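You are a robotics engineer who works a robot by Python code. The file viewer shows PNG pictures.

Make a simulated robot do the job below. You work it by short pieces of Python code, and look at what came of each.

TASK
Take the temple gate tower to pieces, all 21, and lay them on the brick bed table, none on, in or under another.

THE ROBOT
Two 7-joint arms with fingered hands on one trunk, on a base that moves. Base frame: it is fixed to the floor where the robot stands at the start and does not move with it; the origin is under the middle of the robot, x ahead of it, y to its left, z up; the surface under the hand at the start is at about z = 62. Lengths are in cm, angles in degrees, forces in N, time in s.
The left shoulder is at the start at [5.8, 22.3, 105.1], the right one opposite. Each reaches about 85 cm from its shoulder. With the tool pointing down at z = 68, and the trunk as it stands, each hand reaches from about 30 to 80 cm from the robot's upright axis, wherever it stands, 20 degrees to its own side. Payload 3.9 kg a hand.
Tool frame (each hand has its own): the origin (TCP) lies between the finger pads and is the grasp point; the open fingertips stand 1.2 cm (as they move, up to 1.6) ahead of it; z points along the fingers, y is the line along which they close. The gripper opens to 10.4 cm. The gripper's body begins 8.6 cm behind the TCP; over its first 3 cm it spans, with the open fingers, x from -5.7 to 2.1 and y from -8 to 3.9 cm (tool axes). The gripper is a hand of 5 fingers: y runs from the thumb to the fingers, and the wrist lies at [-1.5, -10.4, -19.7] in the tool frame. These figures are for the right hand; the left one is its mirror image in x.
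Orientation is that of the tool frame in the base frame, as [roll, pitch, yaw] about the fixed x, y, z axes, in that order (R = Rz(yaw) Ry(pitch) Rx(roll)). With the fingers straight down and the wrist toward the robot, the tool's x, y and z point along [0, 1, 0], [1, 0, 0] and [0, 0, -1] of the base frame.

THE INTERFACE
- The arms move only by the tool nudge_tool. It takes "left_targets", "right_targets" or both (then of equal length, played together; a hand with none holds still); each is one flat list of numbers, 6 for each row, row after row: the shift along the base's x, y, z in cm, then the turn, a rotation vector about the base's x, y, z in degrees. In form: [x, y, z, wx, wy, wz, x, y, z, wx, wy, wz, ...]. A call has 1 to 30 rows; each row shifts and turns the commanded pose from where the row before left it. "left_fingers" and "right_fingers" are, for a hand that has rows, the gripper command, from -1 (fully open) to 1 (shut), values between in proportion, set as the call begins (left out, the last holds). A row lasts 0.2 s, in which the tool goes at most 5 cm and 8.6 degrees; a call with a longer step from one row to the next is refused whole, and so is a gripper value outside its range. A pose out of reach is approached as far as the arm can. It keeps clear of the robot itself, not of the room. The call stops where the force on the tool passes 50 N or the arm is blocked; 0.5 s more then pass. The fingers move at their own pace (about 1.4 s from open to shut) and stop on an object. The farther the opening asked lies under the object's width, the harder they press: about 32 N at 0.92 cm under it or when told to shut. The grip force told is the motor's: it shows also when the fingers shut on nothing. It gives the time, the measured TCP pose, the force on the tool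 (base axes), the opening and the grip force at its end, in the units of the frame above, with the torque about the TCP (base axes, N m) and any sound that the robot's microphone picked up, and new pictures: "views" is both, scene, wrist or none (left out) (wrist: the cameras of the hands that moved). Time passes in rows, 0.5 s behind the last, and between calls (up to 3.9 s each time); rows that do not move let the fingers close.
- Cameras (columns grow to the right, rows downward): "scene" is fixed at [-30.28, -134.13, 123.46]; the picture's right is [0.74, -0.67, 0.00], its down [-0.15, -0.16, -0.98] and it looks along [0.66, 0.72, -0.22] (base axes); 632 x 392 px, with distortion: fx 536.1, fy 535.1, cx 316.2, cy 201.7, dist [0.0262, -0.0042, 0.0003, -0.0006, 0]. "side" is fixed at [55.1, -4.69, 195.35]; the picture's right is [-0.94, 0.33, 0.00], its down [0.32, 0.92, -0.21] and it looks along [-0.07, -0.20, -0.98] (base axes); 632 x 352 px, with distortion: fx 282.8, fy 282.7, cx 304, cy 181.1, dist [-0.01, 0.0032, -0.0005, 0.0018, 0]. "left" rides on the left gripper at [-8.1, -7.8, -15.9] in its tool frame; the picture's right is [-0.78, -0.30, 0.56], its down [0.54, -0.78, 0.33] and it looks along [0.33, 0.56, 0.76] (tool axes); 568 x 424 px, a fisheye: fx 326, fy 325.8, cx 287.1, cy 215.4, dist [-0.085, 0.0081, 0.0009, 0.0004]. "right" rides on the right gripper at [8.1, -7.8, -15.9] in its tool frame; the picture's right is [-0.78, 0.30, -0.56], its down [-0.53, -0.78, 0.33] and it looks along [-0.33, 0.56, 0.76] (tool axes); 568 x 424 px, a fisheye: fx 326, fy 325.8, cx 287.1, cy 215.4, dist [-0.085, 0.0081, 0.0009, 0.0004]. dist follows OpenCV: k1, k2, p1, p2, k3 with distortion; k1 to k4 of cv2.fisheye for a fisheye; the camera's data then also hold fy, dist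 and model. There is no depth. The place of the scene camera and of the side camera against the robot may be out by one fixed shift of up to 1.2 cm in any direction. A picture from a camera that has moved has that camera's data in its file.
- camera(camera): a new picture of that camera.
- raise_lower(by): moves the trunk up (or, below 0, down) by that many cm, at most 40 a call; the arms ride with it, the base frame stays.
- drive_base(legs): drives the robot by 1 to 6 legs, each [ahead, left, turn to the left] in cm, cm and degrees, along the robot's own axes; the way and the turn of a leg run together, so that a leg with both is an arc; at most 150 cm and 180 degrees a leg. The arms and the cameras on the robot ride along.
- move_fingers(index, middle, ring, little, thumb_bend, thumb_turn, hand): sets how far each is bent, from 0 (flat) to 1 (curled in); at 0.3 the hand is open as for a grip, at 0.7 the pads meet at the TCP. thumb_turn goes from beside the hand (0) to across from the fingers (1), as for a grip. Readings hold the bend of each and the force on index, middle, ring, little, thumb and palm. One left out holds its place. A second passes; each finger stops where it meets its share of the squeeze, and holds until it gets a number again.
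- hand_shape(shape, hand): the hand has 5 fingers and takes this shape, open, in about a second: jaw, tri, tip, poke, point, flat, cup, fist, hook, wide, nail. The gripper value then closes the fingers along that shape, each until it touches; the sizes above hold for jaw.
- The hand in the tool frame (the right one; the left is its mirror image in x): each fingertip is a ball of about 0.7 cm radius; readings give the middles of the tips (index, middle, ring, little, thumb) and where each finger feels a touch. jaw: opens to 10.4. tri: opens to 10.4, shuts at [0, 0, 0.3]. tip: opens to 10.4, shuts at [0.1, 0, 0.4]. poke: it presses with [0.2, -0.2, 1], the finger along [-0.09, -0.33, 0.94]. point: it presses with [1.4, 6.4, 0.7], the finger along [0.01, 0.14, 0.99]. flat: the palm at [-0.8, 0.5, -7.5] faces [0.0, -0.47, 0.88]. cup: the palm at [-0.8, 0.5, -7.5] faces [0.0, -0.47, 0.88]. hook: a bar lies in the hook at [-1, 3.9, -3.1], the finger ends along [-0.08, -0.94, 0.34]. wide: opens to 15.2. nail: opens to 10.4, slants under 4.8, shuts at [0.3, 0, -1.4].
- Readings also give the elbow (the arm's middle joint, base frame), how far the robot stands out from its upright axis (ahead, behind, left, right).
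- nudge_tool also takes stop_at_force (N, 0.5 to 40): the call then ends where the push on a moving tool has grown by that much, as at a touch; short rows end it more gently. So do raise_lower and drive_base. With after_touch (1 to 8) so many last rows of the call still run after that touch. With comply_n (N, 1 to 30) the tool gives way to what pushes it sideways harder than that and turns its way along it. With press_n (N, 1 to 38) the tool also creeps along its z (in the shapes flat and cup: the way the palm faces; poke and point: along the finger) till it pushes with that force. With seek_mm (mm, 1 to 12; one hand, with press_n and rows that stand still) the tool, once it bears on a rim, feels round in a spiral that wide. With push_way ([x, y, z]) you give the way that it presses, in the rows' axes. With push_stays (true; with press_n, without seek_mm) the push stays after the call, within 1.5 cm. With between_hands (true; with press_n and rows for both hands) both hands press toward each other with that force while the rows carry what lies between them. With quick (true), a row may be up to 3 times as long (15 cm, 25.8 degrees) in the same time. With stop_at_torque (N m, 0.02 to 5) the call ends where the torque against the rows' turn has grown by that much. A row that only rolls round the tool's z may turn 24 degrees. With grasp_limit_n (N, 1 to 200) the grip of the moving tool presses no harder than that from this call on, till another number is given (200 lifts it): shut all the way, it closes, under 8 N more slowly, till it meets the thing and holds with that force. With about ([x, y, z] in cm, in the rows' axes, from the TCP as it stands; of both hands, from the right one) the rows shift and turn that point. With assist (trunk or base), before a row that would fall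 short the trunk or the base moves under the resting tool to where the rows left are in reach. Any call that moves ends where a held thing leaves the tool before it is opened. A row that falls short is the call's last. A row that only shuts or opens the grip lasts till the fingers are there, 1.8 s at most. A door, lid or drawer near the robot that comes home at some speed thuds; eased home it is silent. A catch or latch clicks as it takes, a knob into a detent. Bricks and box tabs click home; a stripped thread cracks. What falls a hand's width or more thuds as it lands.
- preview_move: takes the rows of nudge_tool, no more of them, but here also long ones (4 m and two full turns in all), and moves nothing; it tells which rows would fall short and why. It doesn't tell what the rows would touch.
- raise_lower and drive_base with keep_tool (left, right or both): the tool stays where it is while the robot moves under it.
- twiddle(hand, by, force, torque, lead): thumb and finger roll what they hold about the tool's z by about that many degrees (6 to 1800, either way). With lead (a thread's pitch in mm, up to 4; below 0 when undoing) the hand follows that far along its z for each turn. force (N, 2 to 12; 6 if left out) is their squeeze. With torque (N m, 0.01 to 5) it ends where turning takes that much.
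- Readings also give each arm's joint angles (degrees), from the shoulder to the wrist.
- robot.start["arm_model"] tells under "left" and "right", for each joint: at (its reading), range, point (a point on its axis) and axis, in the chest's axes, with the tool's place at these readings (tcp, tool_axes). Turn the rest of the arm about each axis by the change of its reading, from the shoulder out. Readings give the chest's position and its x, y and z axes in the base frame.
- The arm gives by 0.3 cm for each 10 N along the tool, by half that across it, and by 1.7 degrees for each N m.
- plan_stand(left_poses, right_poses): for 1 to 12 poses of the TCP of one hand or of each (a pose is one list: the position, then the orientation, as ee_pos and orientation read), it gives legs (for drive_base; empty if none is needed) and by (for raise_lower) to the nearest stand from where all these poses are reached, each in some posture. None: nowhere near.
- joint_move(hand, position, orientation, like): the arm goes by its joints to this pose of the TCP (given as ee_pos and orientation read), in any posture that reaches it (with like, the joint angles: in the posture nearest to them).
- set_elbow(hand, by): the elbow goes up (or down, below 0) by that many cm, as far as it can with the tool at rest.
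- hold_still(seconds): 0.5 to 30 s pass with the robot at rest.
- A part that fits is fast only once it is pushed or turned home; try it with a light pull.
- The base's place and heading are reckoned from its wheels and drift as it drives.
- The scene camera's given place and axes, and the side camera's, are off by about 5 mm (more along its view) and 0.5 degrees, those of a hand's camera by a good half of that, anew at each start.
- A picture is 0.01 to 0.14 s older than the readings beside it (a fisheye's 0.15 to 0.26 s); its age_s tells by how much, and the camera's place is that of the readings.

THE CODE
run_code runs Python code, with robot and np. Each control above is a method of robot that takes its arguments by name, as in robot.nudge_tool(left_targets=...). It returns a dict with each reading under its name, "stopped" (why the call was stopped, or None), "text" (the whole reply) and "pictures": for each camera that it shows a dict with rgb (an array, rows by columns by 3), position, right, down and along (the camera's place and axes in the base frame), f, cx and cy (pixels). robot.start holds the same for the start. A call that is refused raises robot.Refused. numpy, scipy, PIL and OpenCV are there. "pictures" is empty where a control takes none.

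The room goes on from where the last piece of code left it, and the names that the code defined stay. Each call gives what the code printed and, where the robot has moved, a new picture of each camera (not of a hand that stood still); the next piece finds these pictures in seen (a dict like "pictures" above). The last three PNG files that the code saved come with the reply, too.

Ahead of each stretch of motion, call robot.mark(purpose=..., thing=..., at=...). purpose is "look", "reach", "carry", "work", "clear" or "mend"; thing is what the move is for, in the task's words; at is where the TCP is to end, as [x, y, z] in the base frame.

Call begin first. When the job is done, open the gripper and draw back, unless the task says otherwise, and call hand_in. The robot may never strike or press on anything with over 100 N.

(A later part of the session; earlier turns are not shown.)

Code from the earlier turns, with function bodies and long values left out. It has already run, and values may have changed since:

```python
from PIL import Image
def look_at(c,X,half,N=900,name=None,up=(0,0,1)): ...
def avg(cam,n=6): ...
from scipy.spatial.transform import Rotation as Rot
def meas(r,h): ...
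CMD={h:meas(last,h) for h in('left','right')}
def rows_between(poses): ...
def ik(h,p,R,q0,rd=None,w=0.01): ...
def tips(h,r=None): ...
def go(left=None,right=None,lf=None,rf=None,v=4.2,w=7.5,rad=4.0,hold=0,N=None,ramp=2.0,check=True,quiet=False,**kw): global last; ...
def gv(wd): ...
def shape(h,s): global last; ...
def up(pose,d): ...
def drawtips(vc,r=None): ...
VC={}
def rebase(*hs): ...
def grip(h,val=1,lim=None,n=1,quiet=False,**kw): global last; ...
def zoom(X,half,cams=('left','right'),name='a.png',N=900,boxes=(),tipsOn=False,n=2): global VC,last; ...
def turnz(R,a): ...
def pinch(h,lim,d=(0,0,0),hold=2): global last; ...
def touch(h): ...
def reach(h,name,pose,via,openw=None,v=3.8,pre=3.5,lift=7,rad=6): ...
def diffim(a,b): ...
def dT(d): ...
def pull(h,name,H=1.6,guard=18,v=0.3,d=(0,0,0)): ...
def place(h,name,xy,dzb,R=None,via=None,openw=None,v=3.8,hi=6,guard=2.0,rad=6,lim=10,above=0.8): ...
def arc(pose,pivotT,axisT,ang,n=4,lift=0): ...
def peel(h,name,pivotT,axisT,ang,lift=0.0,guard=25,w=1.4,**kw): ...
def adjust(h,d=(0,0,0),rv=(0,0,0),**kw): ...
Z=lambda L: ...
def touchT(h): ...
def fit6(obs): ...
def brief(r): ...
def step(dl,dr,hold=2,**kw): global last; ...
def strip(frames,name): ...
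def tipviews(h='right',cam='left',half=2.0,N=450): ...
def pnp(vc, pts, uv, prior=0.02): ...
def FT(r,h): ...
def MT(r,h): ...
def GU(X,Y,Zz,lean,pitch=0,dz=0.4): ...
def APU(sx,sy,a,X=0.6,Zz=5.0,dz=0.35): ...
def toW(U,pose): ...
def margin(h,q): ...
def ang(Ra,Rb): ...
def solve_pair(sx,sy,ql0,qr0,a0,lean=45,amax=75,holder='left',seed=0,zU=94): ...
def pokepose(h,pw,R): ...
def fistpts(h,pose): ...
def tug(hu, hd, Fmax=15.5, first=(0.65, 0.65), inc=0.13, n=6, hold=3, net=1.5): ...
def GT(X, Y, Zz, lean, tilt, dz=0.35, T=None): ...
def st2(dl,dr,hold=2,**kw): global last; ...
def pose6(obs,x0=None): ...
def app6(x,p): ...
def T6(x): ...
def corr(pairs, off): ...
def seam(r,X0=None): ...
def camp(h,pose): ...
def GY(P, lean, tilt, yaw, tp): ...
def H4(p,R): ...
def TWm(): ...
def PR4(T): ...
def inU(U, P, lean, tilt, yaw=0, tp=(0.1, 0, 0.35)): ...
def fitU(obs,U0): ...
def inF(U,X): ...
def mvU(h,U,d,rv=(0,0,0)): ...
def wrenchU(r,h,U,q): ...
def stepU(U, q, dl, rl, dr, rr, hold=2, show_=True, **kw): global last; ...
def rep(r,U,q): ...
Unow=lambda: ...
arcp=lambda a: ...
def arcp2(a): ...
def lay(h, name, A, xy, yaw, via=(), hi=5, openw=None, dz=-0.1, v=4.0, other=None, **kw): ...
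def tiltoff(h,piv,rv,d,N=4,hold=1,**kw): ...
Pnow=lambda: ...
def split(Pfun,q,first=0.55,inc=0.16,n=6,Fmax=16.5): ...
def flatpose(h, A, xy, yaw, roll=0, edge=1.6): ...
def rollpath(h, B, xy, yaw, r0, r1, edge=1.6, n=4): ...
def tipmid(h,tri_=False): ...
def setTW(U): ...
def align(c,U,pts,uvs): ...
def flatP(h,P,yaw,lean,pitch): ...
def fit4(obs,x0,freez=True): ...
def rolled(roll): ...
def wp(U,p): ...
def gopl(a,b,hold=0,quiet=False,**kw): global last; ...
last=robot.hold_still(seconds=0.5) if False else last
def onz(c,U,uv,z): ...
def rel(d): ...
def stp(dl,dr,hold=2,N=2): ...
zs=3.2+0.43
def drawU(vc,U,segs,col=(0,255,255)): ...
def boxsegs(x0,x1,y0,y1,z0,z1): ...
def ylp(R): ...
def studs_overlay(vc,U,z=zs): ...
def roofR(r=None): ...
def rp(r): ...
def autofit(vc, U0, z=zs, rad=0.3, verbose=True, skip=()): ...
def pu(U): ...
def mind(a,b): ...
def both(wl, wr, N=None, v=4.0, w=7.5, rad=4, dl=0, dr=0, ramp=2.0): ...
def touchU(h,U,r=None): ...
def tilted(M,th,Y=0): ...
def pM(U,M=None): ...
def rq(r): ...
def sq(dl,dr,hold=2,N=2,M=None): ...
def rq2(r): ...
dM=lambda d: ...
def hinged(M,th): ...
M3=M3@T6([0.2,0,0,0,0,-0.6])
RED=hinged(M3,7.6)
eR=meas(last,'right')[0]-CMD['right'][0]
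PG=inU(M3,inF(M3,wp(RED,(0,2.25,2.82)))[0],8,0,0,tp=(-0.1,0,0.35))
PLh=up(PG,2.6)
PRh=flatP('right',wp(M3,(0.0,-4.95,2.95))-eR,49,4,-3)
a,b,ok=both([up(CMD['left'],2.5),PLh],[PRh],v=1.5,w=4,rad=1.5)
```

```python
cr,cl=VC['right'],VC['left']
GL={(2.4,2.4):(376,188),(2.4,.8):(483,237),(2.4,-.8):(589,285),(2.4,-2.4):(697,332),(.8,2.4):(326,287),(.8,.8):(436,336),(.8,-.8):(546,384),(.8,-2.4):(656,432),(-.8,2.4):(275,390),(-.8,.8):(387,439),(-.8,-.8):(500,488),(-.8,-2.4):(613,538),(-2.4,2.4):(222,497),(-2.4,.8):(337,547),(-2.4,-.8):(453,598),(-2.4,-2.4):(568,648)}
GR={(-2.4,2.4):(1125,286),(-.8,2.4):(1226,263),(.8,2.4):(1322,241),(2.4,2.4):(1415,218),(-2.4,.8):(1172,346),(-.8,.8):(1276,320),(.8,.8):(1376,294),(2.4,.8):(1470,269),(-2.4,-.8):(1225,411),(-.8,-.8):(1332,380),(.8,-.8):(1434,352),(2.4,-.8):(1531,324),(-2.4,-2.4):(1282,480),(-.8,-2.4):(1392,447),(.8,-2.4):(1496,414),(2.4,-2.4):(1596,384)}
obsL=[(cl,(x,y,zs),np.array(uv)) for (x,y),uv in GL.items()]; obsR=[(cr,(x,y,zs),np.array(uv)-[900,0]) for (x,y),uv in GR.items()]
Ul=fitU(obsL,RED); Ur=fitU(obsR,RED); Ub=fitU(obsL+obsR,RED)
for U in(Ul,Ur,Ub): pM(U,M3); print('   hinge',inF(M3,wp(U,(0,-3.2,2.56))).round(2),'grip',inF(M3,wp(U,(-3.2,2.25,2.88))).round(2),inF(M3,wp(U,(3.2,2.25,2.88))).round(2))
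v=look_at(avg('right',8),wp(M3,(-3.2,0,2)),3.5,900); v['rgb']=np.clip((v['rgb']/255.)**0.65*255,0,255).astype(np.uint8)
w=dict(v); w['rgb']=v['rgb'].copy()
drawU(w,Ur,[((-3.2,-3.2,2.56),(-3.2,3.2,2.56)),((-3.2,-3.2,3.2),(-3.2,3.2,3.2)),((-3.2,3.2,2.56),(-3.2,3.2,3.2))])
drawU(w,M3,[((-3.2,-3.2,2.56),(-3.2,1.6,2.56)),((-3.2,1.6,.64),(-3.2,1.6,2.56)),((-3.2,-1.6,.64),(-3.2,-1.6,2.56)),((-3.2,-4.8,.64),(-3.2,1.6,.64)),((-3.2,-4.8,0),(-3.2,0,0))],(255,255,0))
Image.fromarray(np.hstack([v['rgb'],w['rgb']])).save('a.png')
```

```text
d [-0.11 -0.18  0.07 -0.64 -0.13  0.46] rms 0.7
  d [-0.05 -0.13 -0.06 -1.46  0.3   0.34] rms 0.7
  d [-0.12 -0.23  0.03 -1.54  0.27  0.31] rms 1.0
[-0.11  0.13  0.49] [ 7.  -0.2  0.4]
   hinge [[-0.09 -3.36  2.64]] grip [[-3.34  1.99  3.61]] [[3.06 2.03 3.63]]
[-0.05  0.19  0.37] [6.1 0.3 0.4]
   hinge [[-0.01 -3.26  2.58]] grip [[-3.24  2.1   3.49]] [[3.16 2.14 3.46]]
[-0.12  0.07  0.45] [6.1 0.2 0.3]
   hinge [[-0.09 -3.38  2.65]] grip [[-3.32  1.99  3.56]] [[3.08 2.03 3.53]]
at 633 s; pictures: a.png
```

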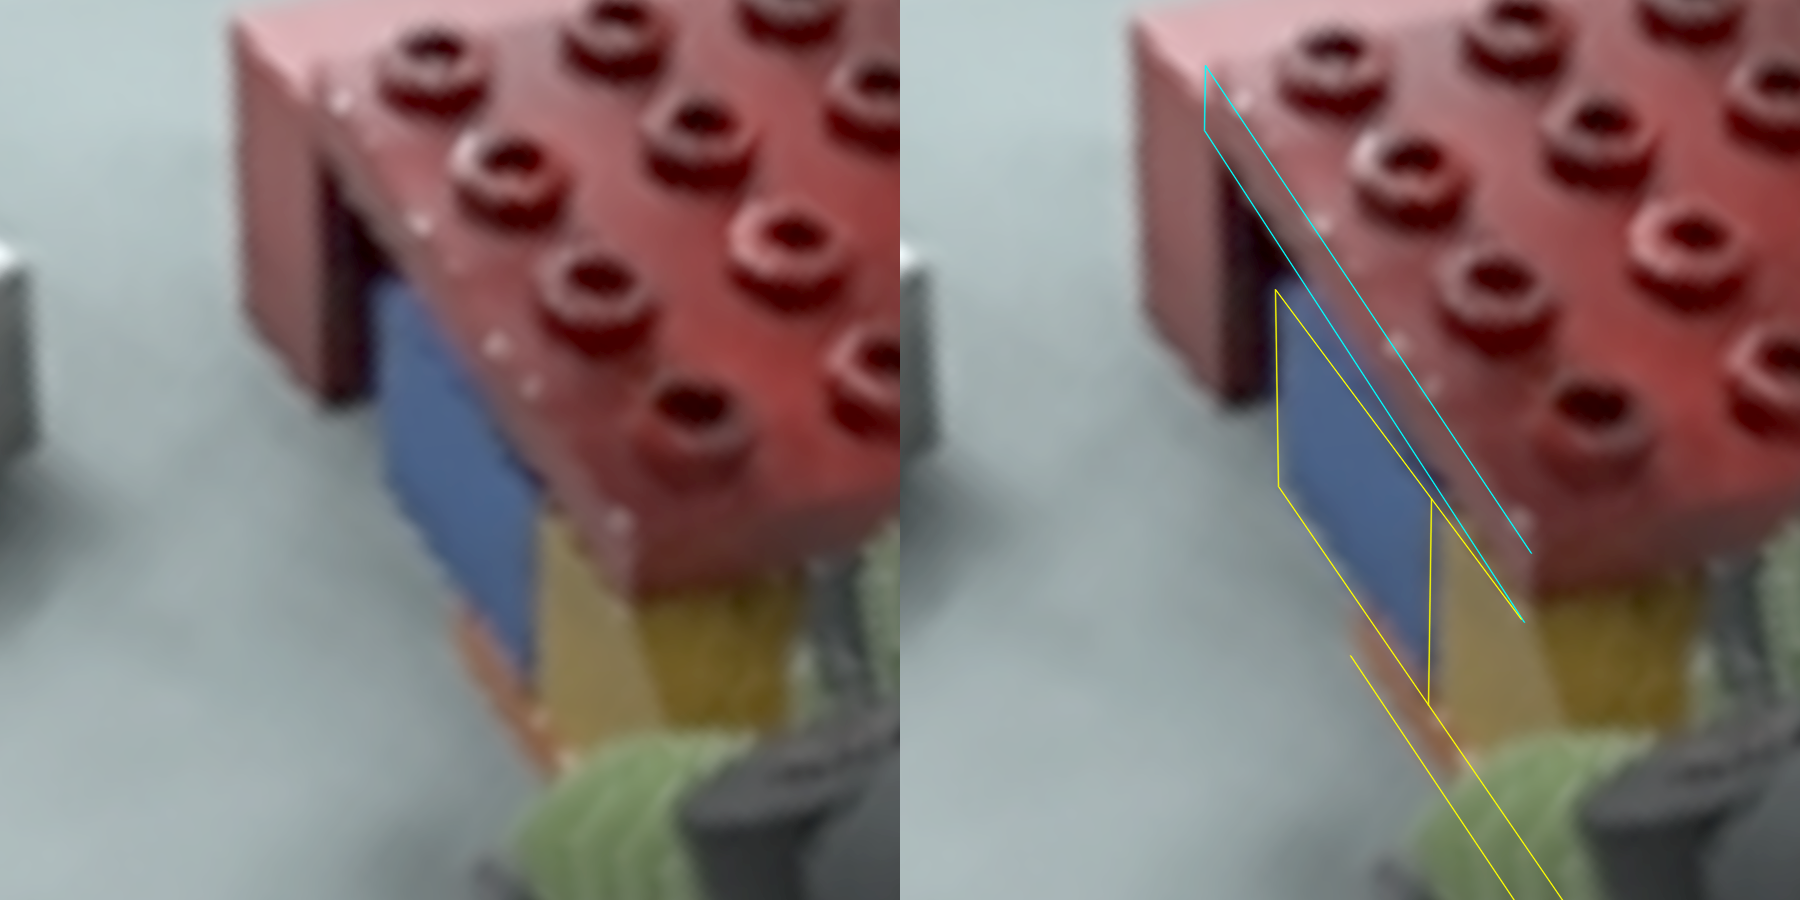

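```python
M3=M3@T6([-0.07,-0.08,0,0,0,0.3]); RED=hinged(M3,6.3)
eL=meas(last,'left')[0]-CMD['left'][0]
PG=inU(M3,(0,2.2,3.42),8,0,0,tp=(0,0,0.3)); PG=(PG[0]-eL,Rot.from_rotvec([-0.3,-1.2,0.5],degrees=True).as_matrix()@PG[1])
tR=inF(M3,tips('right'))[1]
PRc=(CMD['right'][0]+M3[:3,:3]@(np.array([0.05,-4.6,2.5])-tR),CMD['right'][1])
r=go(left=[PG],right=[PRc],lf=gv(7.3),v=1.0,hold=3)
print(inF(M3,tips('left'))[[0,4]].round(2).tolist(),inF(M3,tips('right'))[:4].round(2).tolist())
zoom(wp(M3,(0,0,2.0)),6.5,cams=('left','right'),name='a.png',N=900,n=3,tipsOn=True)
Image.fromarray(np.hstack([studs_overlay(VC['left'],RED),studs_overlay(VC['right'],RED)])).save('a.png')
```

```text
L p [47.22 -3.18 79.71] T [-2.24 14.98  3.46] err [-0.03  0.13 -0.26] [ 0.5  1.7 -0.7] F [-0.9, 0.0, 0.0] M [0.0, -0.03, -0.01] w 7.28 g 0.0 ff [0.0, 0.0, 0.0, 0.0, 0.0, 0.1]
R p [ 35.72 -16.54  77.44] T [-11.96   0.28   1.19] err [-0.06 -0.1  -0.14] [-0.5  0.5  0.1] F [0.2, -0.7, 0.1] M [0.03, -0.04, -0.01] w 9.6 g 0.1 ff [0.0, 0.1, 0.0, 0.0, 0.0, 0.1]
[[4.26, 2.13, 3.03], [-4.54, 2.23, 3.21]] [[-2.05, -5.55, 2.92], [0.18, -4.7, 2.64], [2.36, -5.79, 3.18], [4.14, -8.03, 4.68]]
at 637 s; pictures: scene, left, side, a.png
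```

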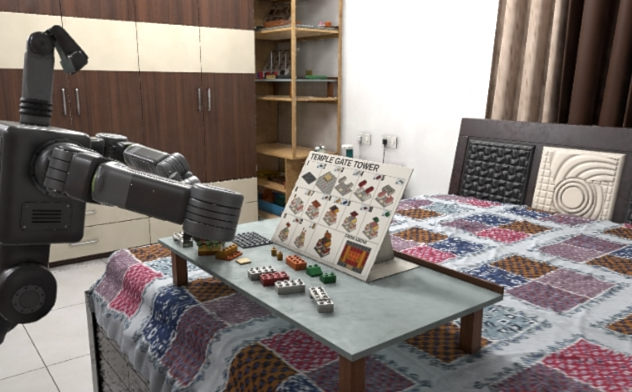

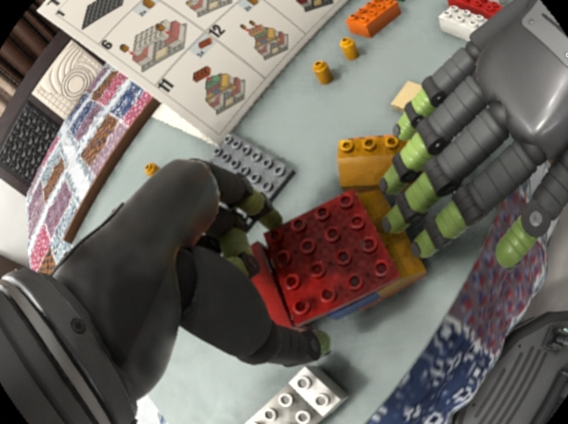

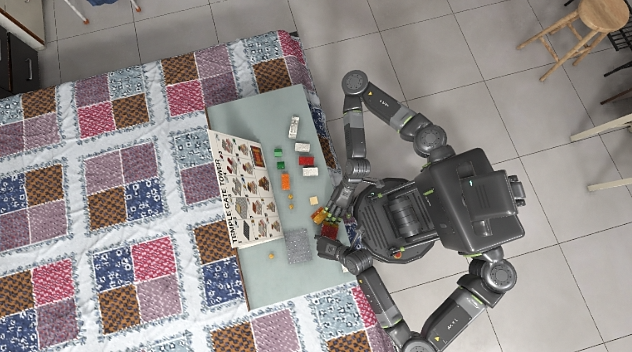

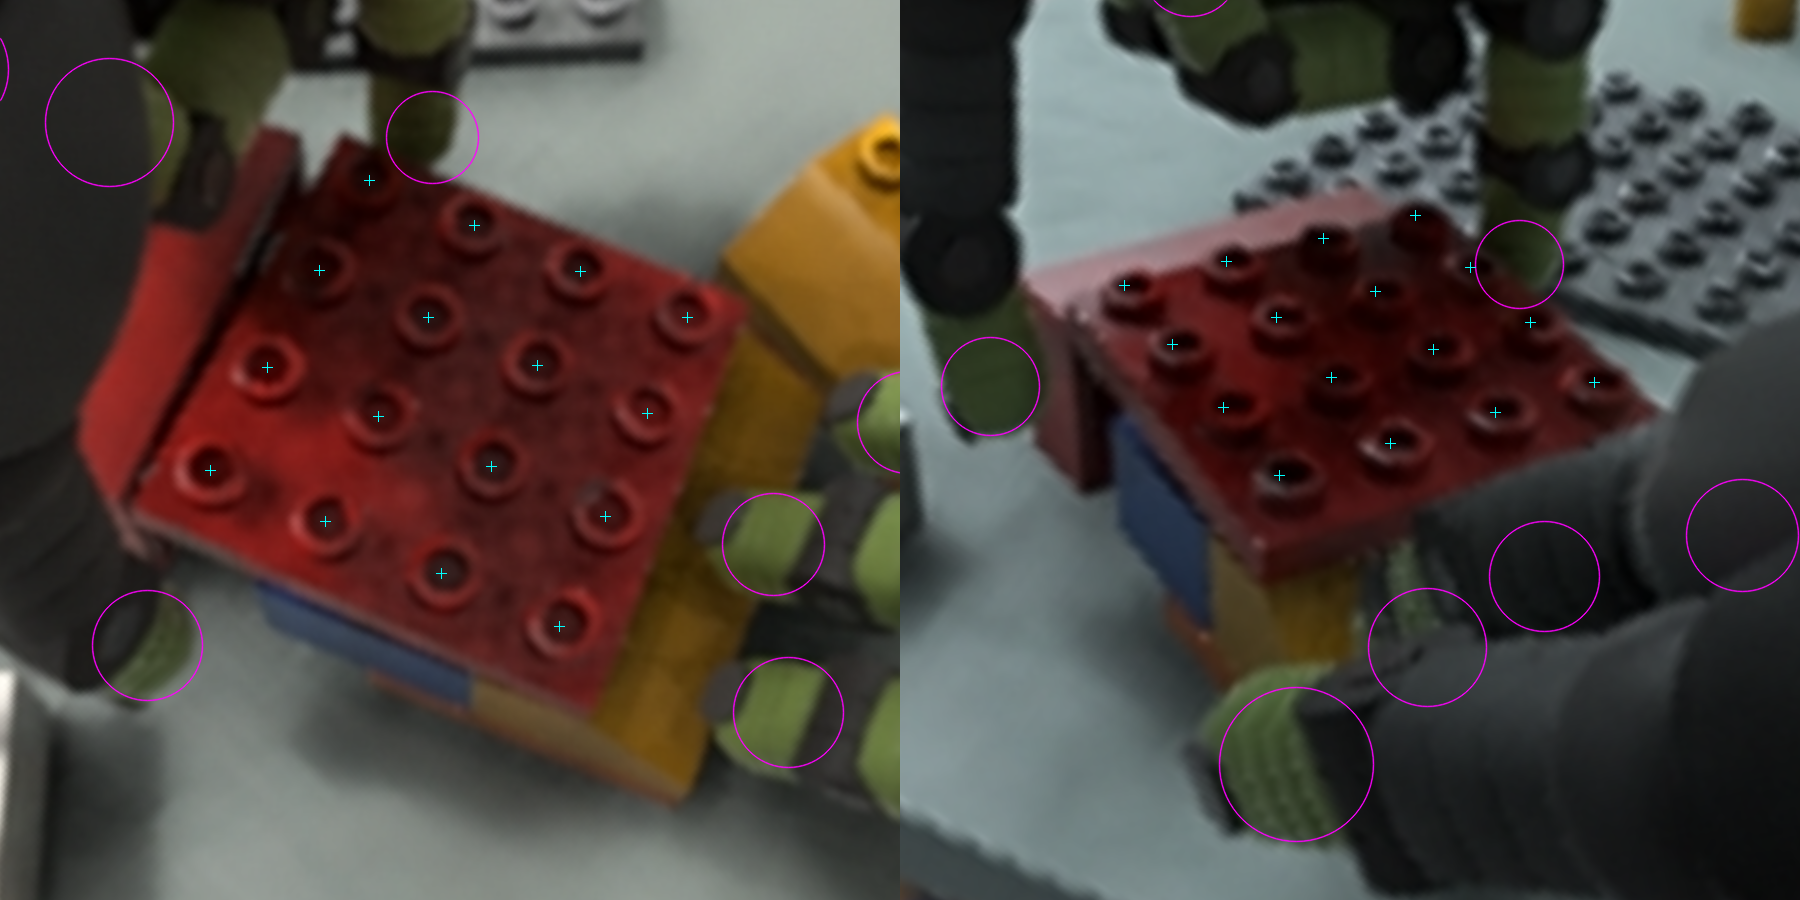

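```python
P=(CMD['left'][0]+M3[:3,:3]@np.array([0.12,0,0.33]),Rot.from_rotvec(M3[:3,:3]@np.array([0,-1.2,0]),degrees=True).as_matrix()@CMD['left'][1])
r=go(left=[P],N=2,hold=1,quiet=True); print(inF(RED,tips('left'))[[0,4]].round(2).tolist())
r=grip('left',1,lim=7,n=4); print(inF(RED,tips('left'))[[0,4]].round(2).tolist(),touchU('left',RED))
zoom(wp(M3,(0,0,2.0)),6.5,cams=('left','right'),name='a.png',N=900,n=3,tipsOn=True)
Image.fromarray(np.hstack([studs_overlay(VC['left'],RED),studs_overlay(VC['right'],RED)])).save('a.png')
```

```text
[[4.32, 2.3, 2.96], [-4.48, 2.38, 2.94]]
L p [47.32 -3.15 80.11] T [-2.14 15.02  3.86] err [-0.03  0.23 -0.19] [ 0.5  1.6 -0.6] F [0.1, -0.1, -0.3] M [0.02, -0.04, 0.0] w 5.81 g 7.3 ff [6.1, 0.0, 0.1, 0.0, 6.2, 0.0]
   tipsT [[0.91, 13.37, 3.55], [-1.75, 16.83, 9.19], [-1.29, 18.34, 9.61], [-0.76, 19.36, 10.1], [-5.64, 16.91, 3.48]] q [93.5, 28.4, -94.5, 110.6, 55.8, -55.5, 59.3]
[[3.38, 2.35, 2.94], [-4.07, 2.38, 2.87]] [[2.92, 2.33, 2.92], None, None, None, [-3.48, 2.3, 2.87]]
at 640 s; pictures: scene, left, side, a.png
```

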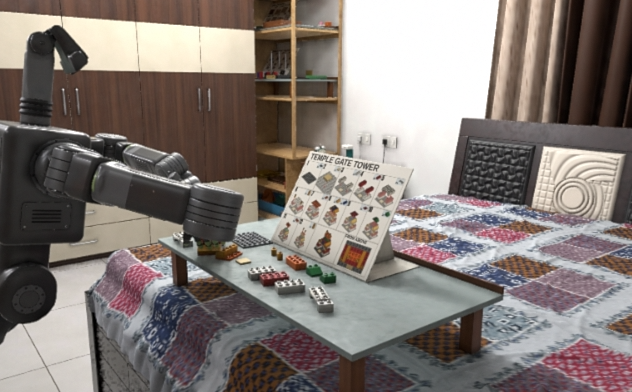

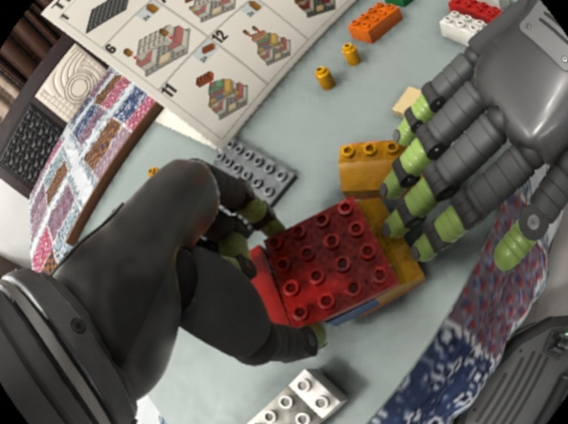

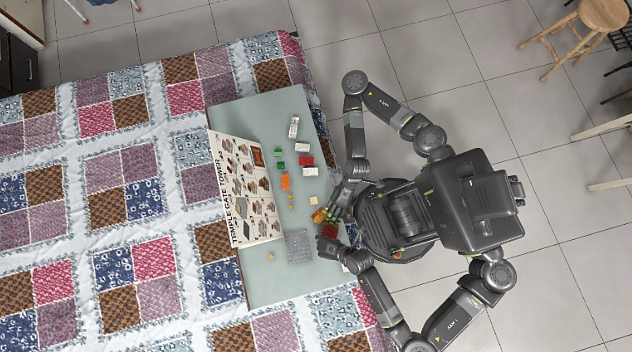

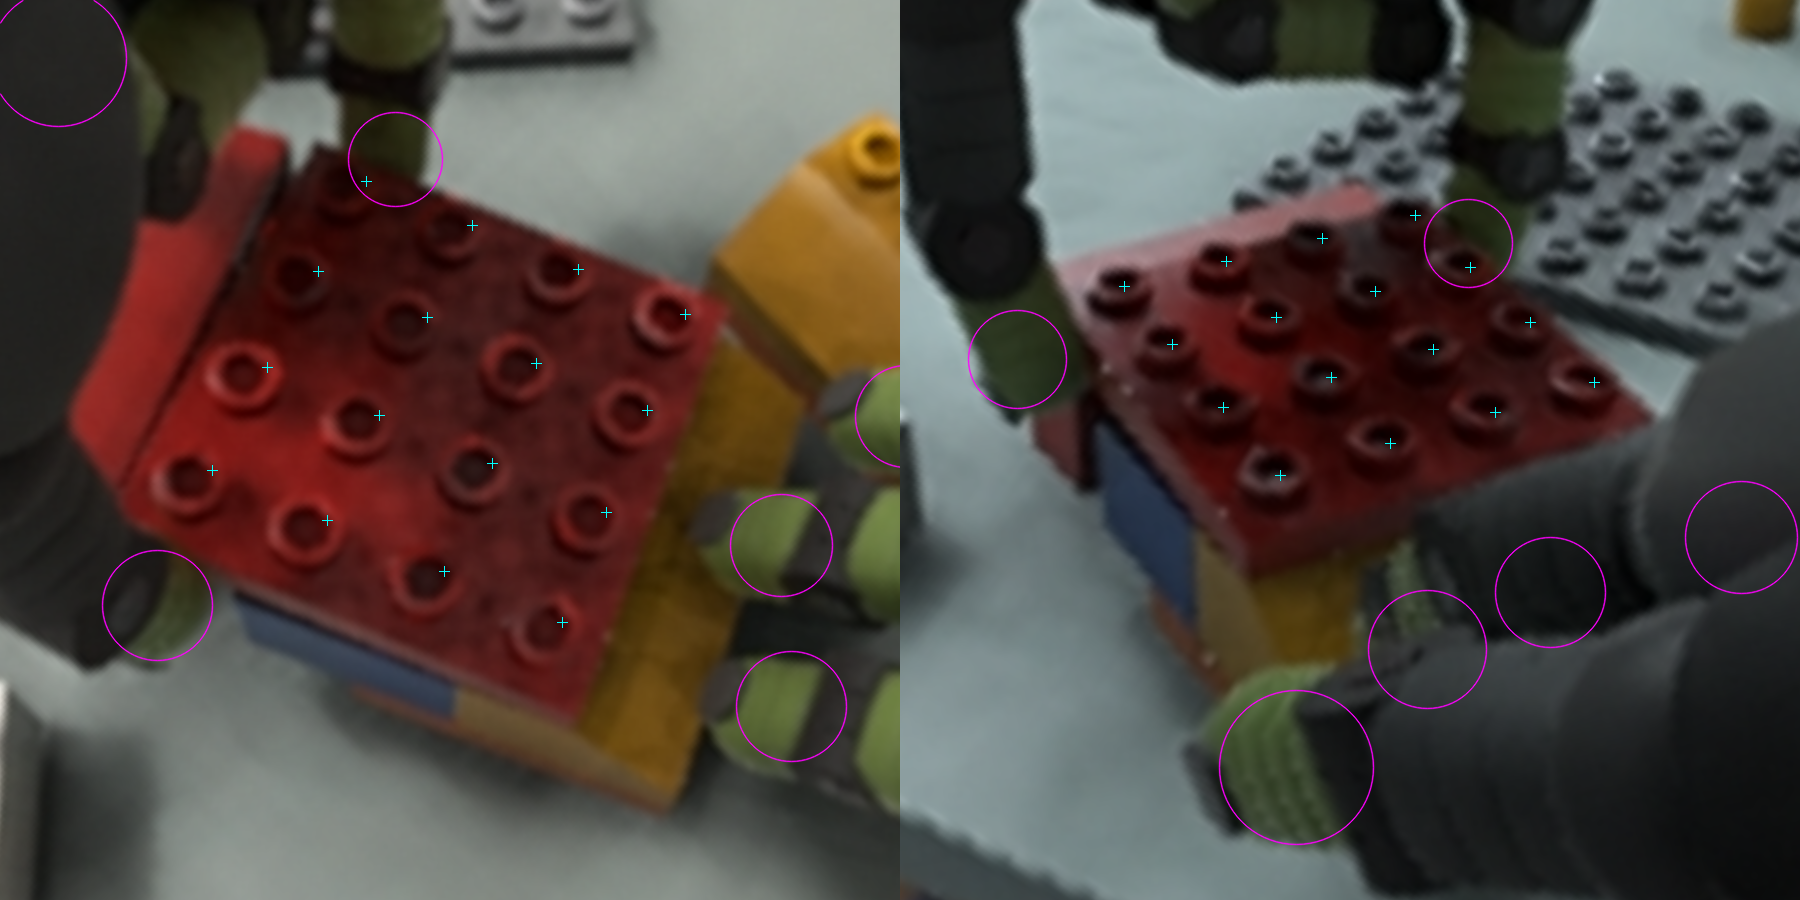

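```python
M3=M3@T6([-0.27,0.08,0,0,0,0]); RED=hinged(M3,6.3)
def rs(r,M=None,q=(0,-4.8,0)):
    M=M3 if M is None else M
    Fl,Ml=wrenchU(r,'left',M,q); Fr,Mr=wrenchU(r,'right',M,q)
    print('t',r['t'],r.get('heard',''),r['stopped'] or '','| L',Fl.round(1),Ml.round(),r['left_finger forces'][:5],'| R',Fr.round(1),Mr.round(),r['right_finger forces'][:5])
    print('    Ltips',inF(M,tips('left',r))[[0,1,4]].round(2).tolist(),'Rtips',inF(M,tips('right',r))[[0,1,4]].round(2).tolist(),'Rtouch',touchU('right',M,r)[:4]); return Fl,Ml,Fr,Mr
robot.mark(purpose='work',thing='red plate of the roof: peel it off',at=[float(x) for x in CMD['left'][0]+[0,0,1.6]])
r=go(left=[CMD['left']],right=[(CMD['right'][0]+M3[:3,:3]@np.array([-0.3,0.45,-0.75]),CMD['right'][1])],N=4,hold=2,quiet=True,check=False,lf=1,grasp_limit_n=22); rs(r)
zoom(wp(M3,(0,0,2.0)),6.5,cams=('left','right'),name='a.png',N=900,n=2,tipsOn=False)
Image.fromarray(np.hstack([studs_overlay(VC['left'],RED),studs_overlay(VC['right'],RED)])).save('a.png')
```

```text
t 641.8   | L [ 0.3 -4.6 -0.2] [16.  1. -0.] [22.0, 0.0, 0.1, 0.0, 22.5] | R [-0.6  5.8 -6.1] [-18.  -2.   9.] [0.1, 8.4, 0.0, 0.1, 0.0]
    Ltips [[3.74, 2.45, 3.5], [0.04, 4.2, 9.68], [-3.48, 2.59, 3.51]] Rtips [[-2.08, -5.09, 2.67], [0.3, -4.24, 2.45], [-5.61, -8.52, 4.84]] Rtouch [None, [-0.03, -3.35, 2.24], None, None]
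at 642 s; pictures: scene, right, left, side, a.png
```

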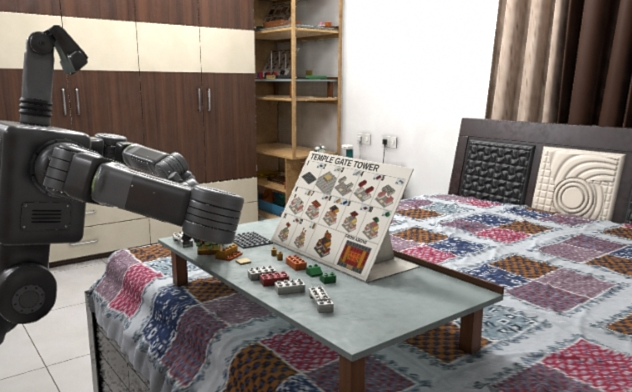

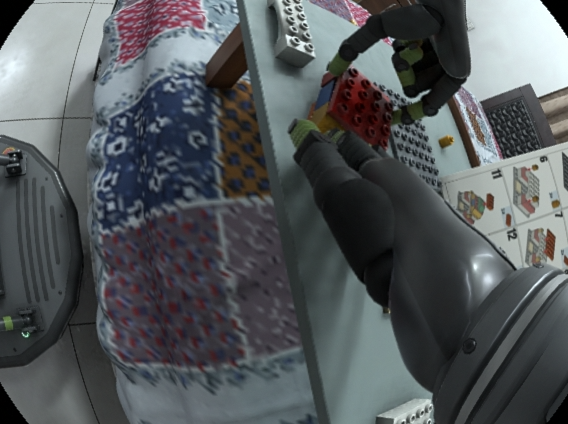

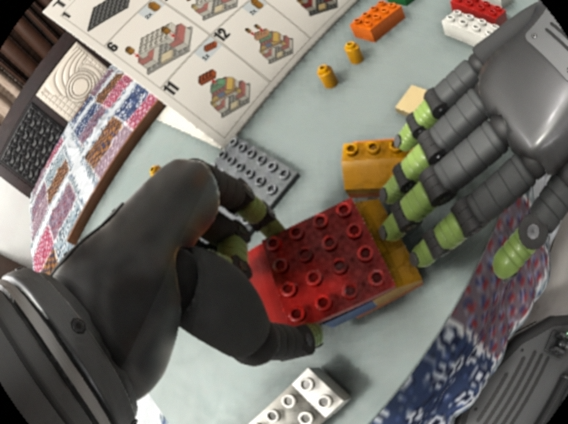

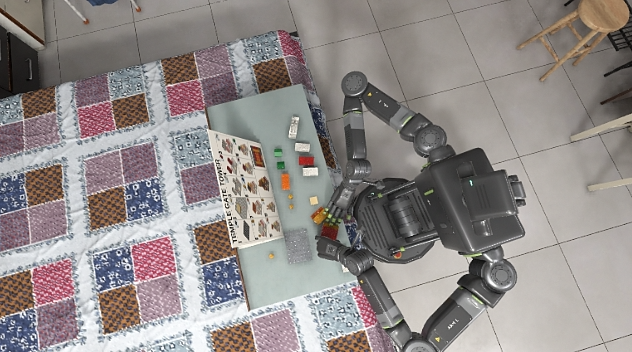

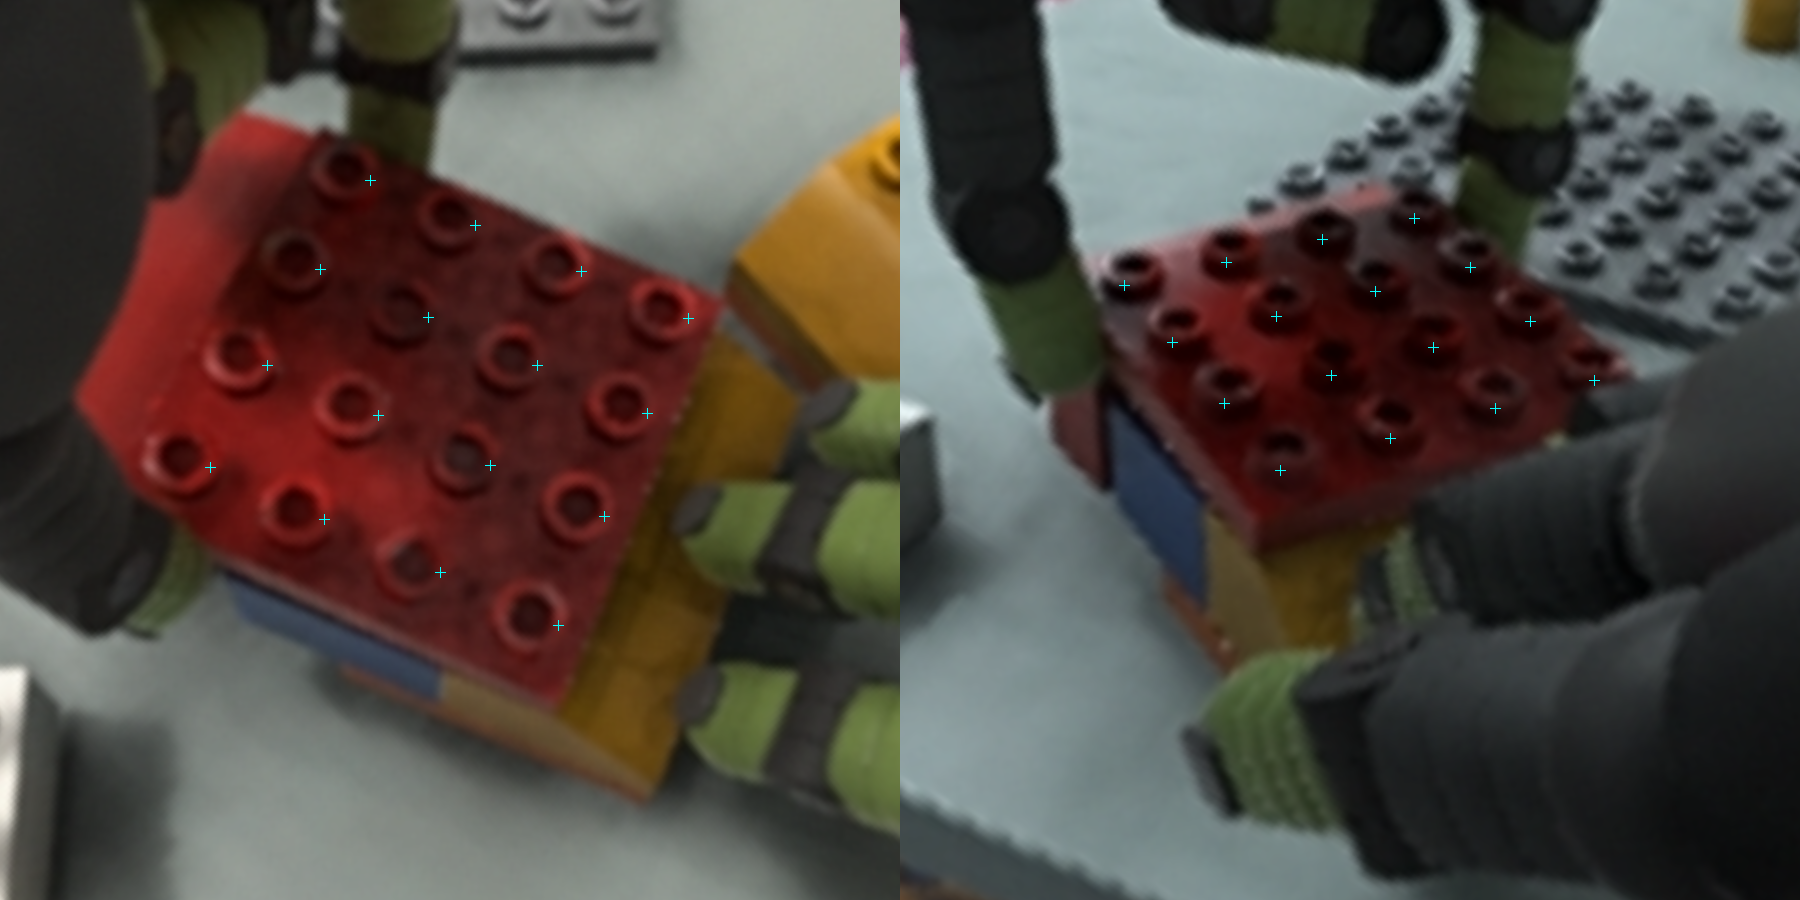

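```python
r=sq((0,-0.08,0.6),(-0.05,0.15,-0.3),N=3,hold=1,M=M3); rs(r)
def sideview():
    v=look_at(avg('right',4),wp(M3,(-3.2,0,2)),4.2,900); v['rgb']=np.clip((v['rgb']/255.)**0.65*255,0,255).astype(np.uint8)
    w=look_at(avg('left',4),wp(M3,(-1,-0.5,2)),5.5,900); w['rgb']=np.clip((w['rgb']/255.)**0.65*255,0,255).astype(np.uint8)
    Image.fromarray(np.hstack([w['rgb'],v['rgb']])).save('a.png'); return w,v
sideview();
```

```text
t 643.0   | L [ 0.5 -6.9  1.6] [35.  2. -3.] [20.8, 0.0, 0.0, 0.0, 22.7] | R [ -2.    8.7 -10. ] [-39.  -4.  -2.] [0.1, 13.8, 0.1, 0.0, 0.1]
    Ltips [[3.63, 2.51, 3.9], [-0.07, 4.27, 10.08], [-3.59, 2.66, 3.91]] Rtips [[-2.15, -5.05, 2.77], [0.05, -4.22, 2.46], [-5.7, -8.51, 4.86]] Rtouch [None, [-0.17, -3.39, 2.37], None, None]
at 643 s; pictures: scene, left, side, a.png
```

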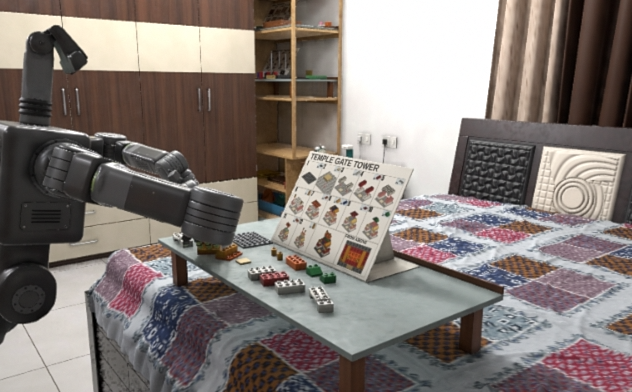

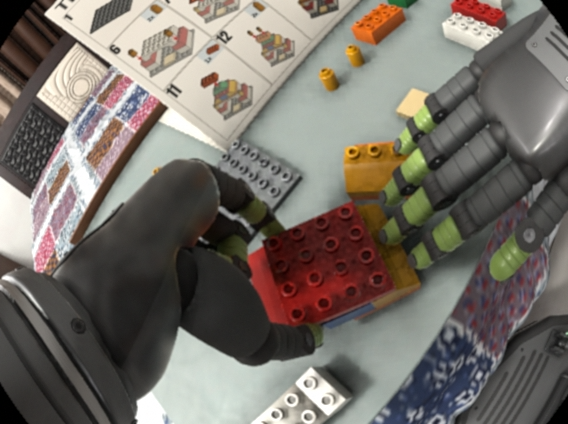

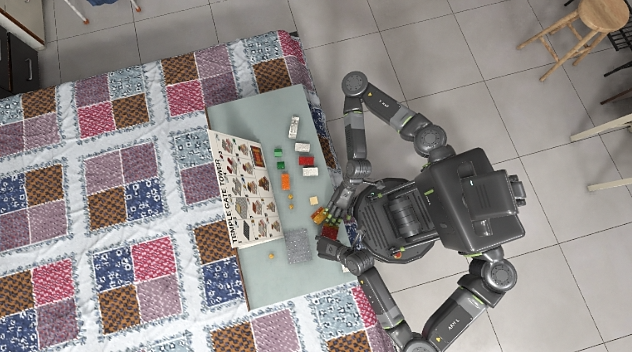

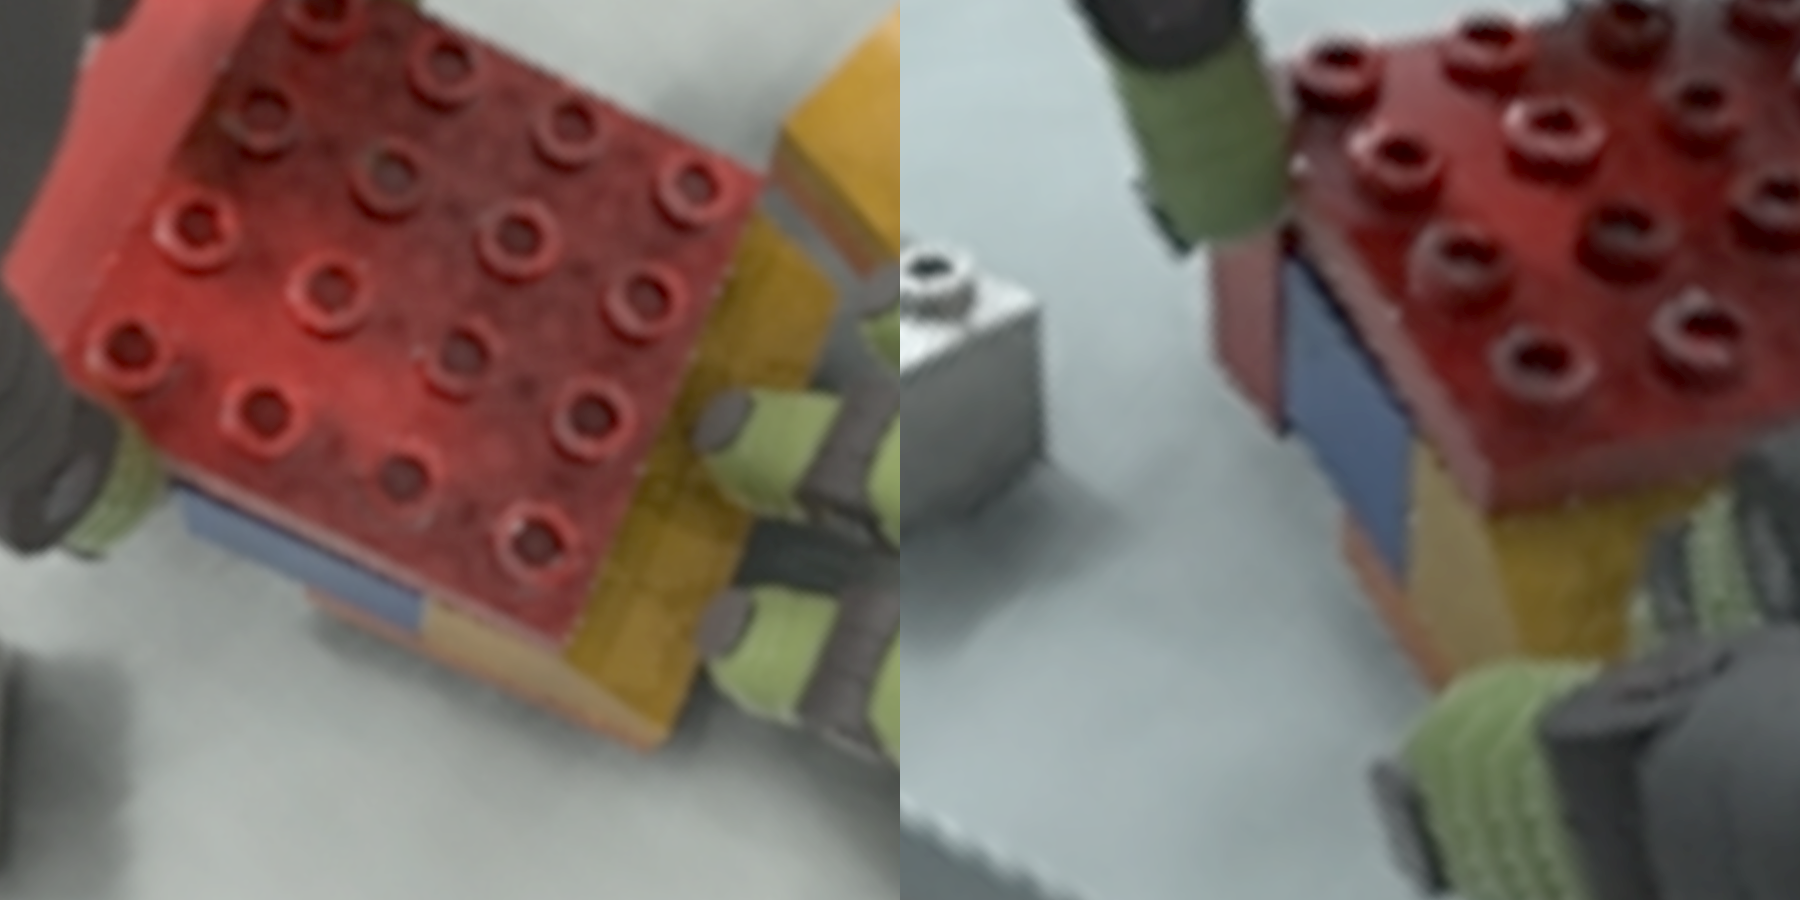

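```python
def hm(r):
    F,M=wrenchU(r,'left',M3,(0,-3.15,2.6)); print('    hinge',M[0].round(1),'pinch load',np.linalg.norm(F).round(1),'Ltouch',touchU('left',M3,r))
r=go(left=[CMD['left']],right=[(CMD['right'][0]+M3[:3,:3]@np.array([0.08,0.0,-0.5]),CMD['right'][1])],N=3,hold=2,quiet=True,check=False,lf=1,grasp_limit_n=29); Fl,Ml,Fr,Mr=rs(r); hm(r); print(r['right_fingertips'][1])
sideview();
```

```text
t 644.5   | L [ 3.3 -7.  -0.5] [ 26.  23. -10.] [25.8, 0.0, 0.0, 0.1, 28.3] | R [ -1.4   7.5 -10.9] [-47.   1.  -1.] [0.1, 13.3, 0.0, 0.0, 0.0]
    Ltips [[3.48, 2.43, 4.13], [-0.01, 4.11, 10.23], [-3.65, 1.52, 4.24]] Rtips [[-2.14, -4.89, 2.44], [0.41, -3.97, 2.31], [-5.68, -8.37, 4.5]] Rtouch [None, [0.04, -3.11, 2.23], None, None]
    hinge 9.1 pinch load 7.8 Ltouch [[3.16, 2.46, 4.05], None, None, None, [-3.18, 1.57, 4.14]]
[-1.37, 10.78, -2.15]
at 645 s; pictures: scene, right, left, side, a.png
```

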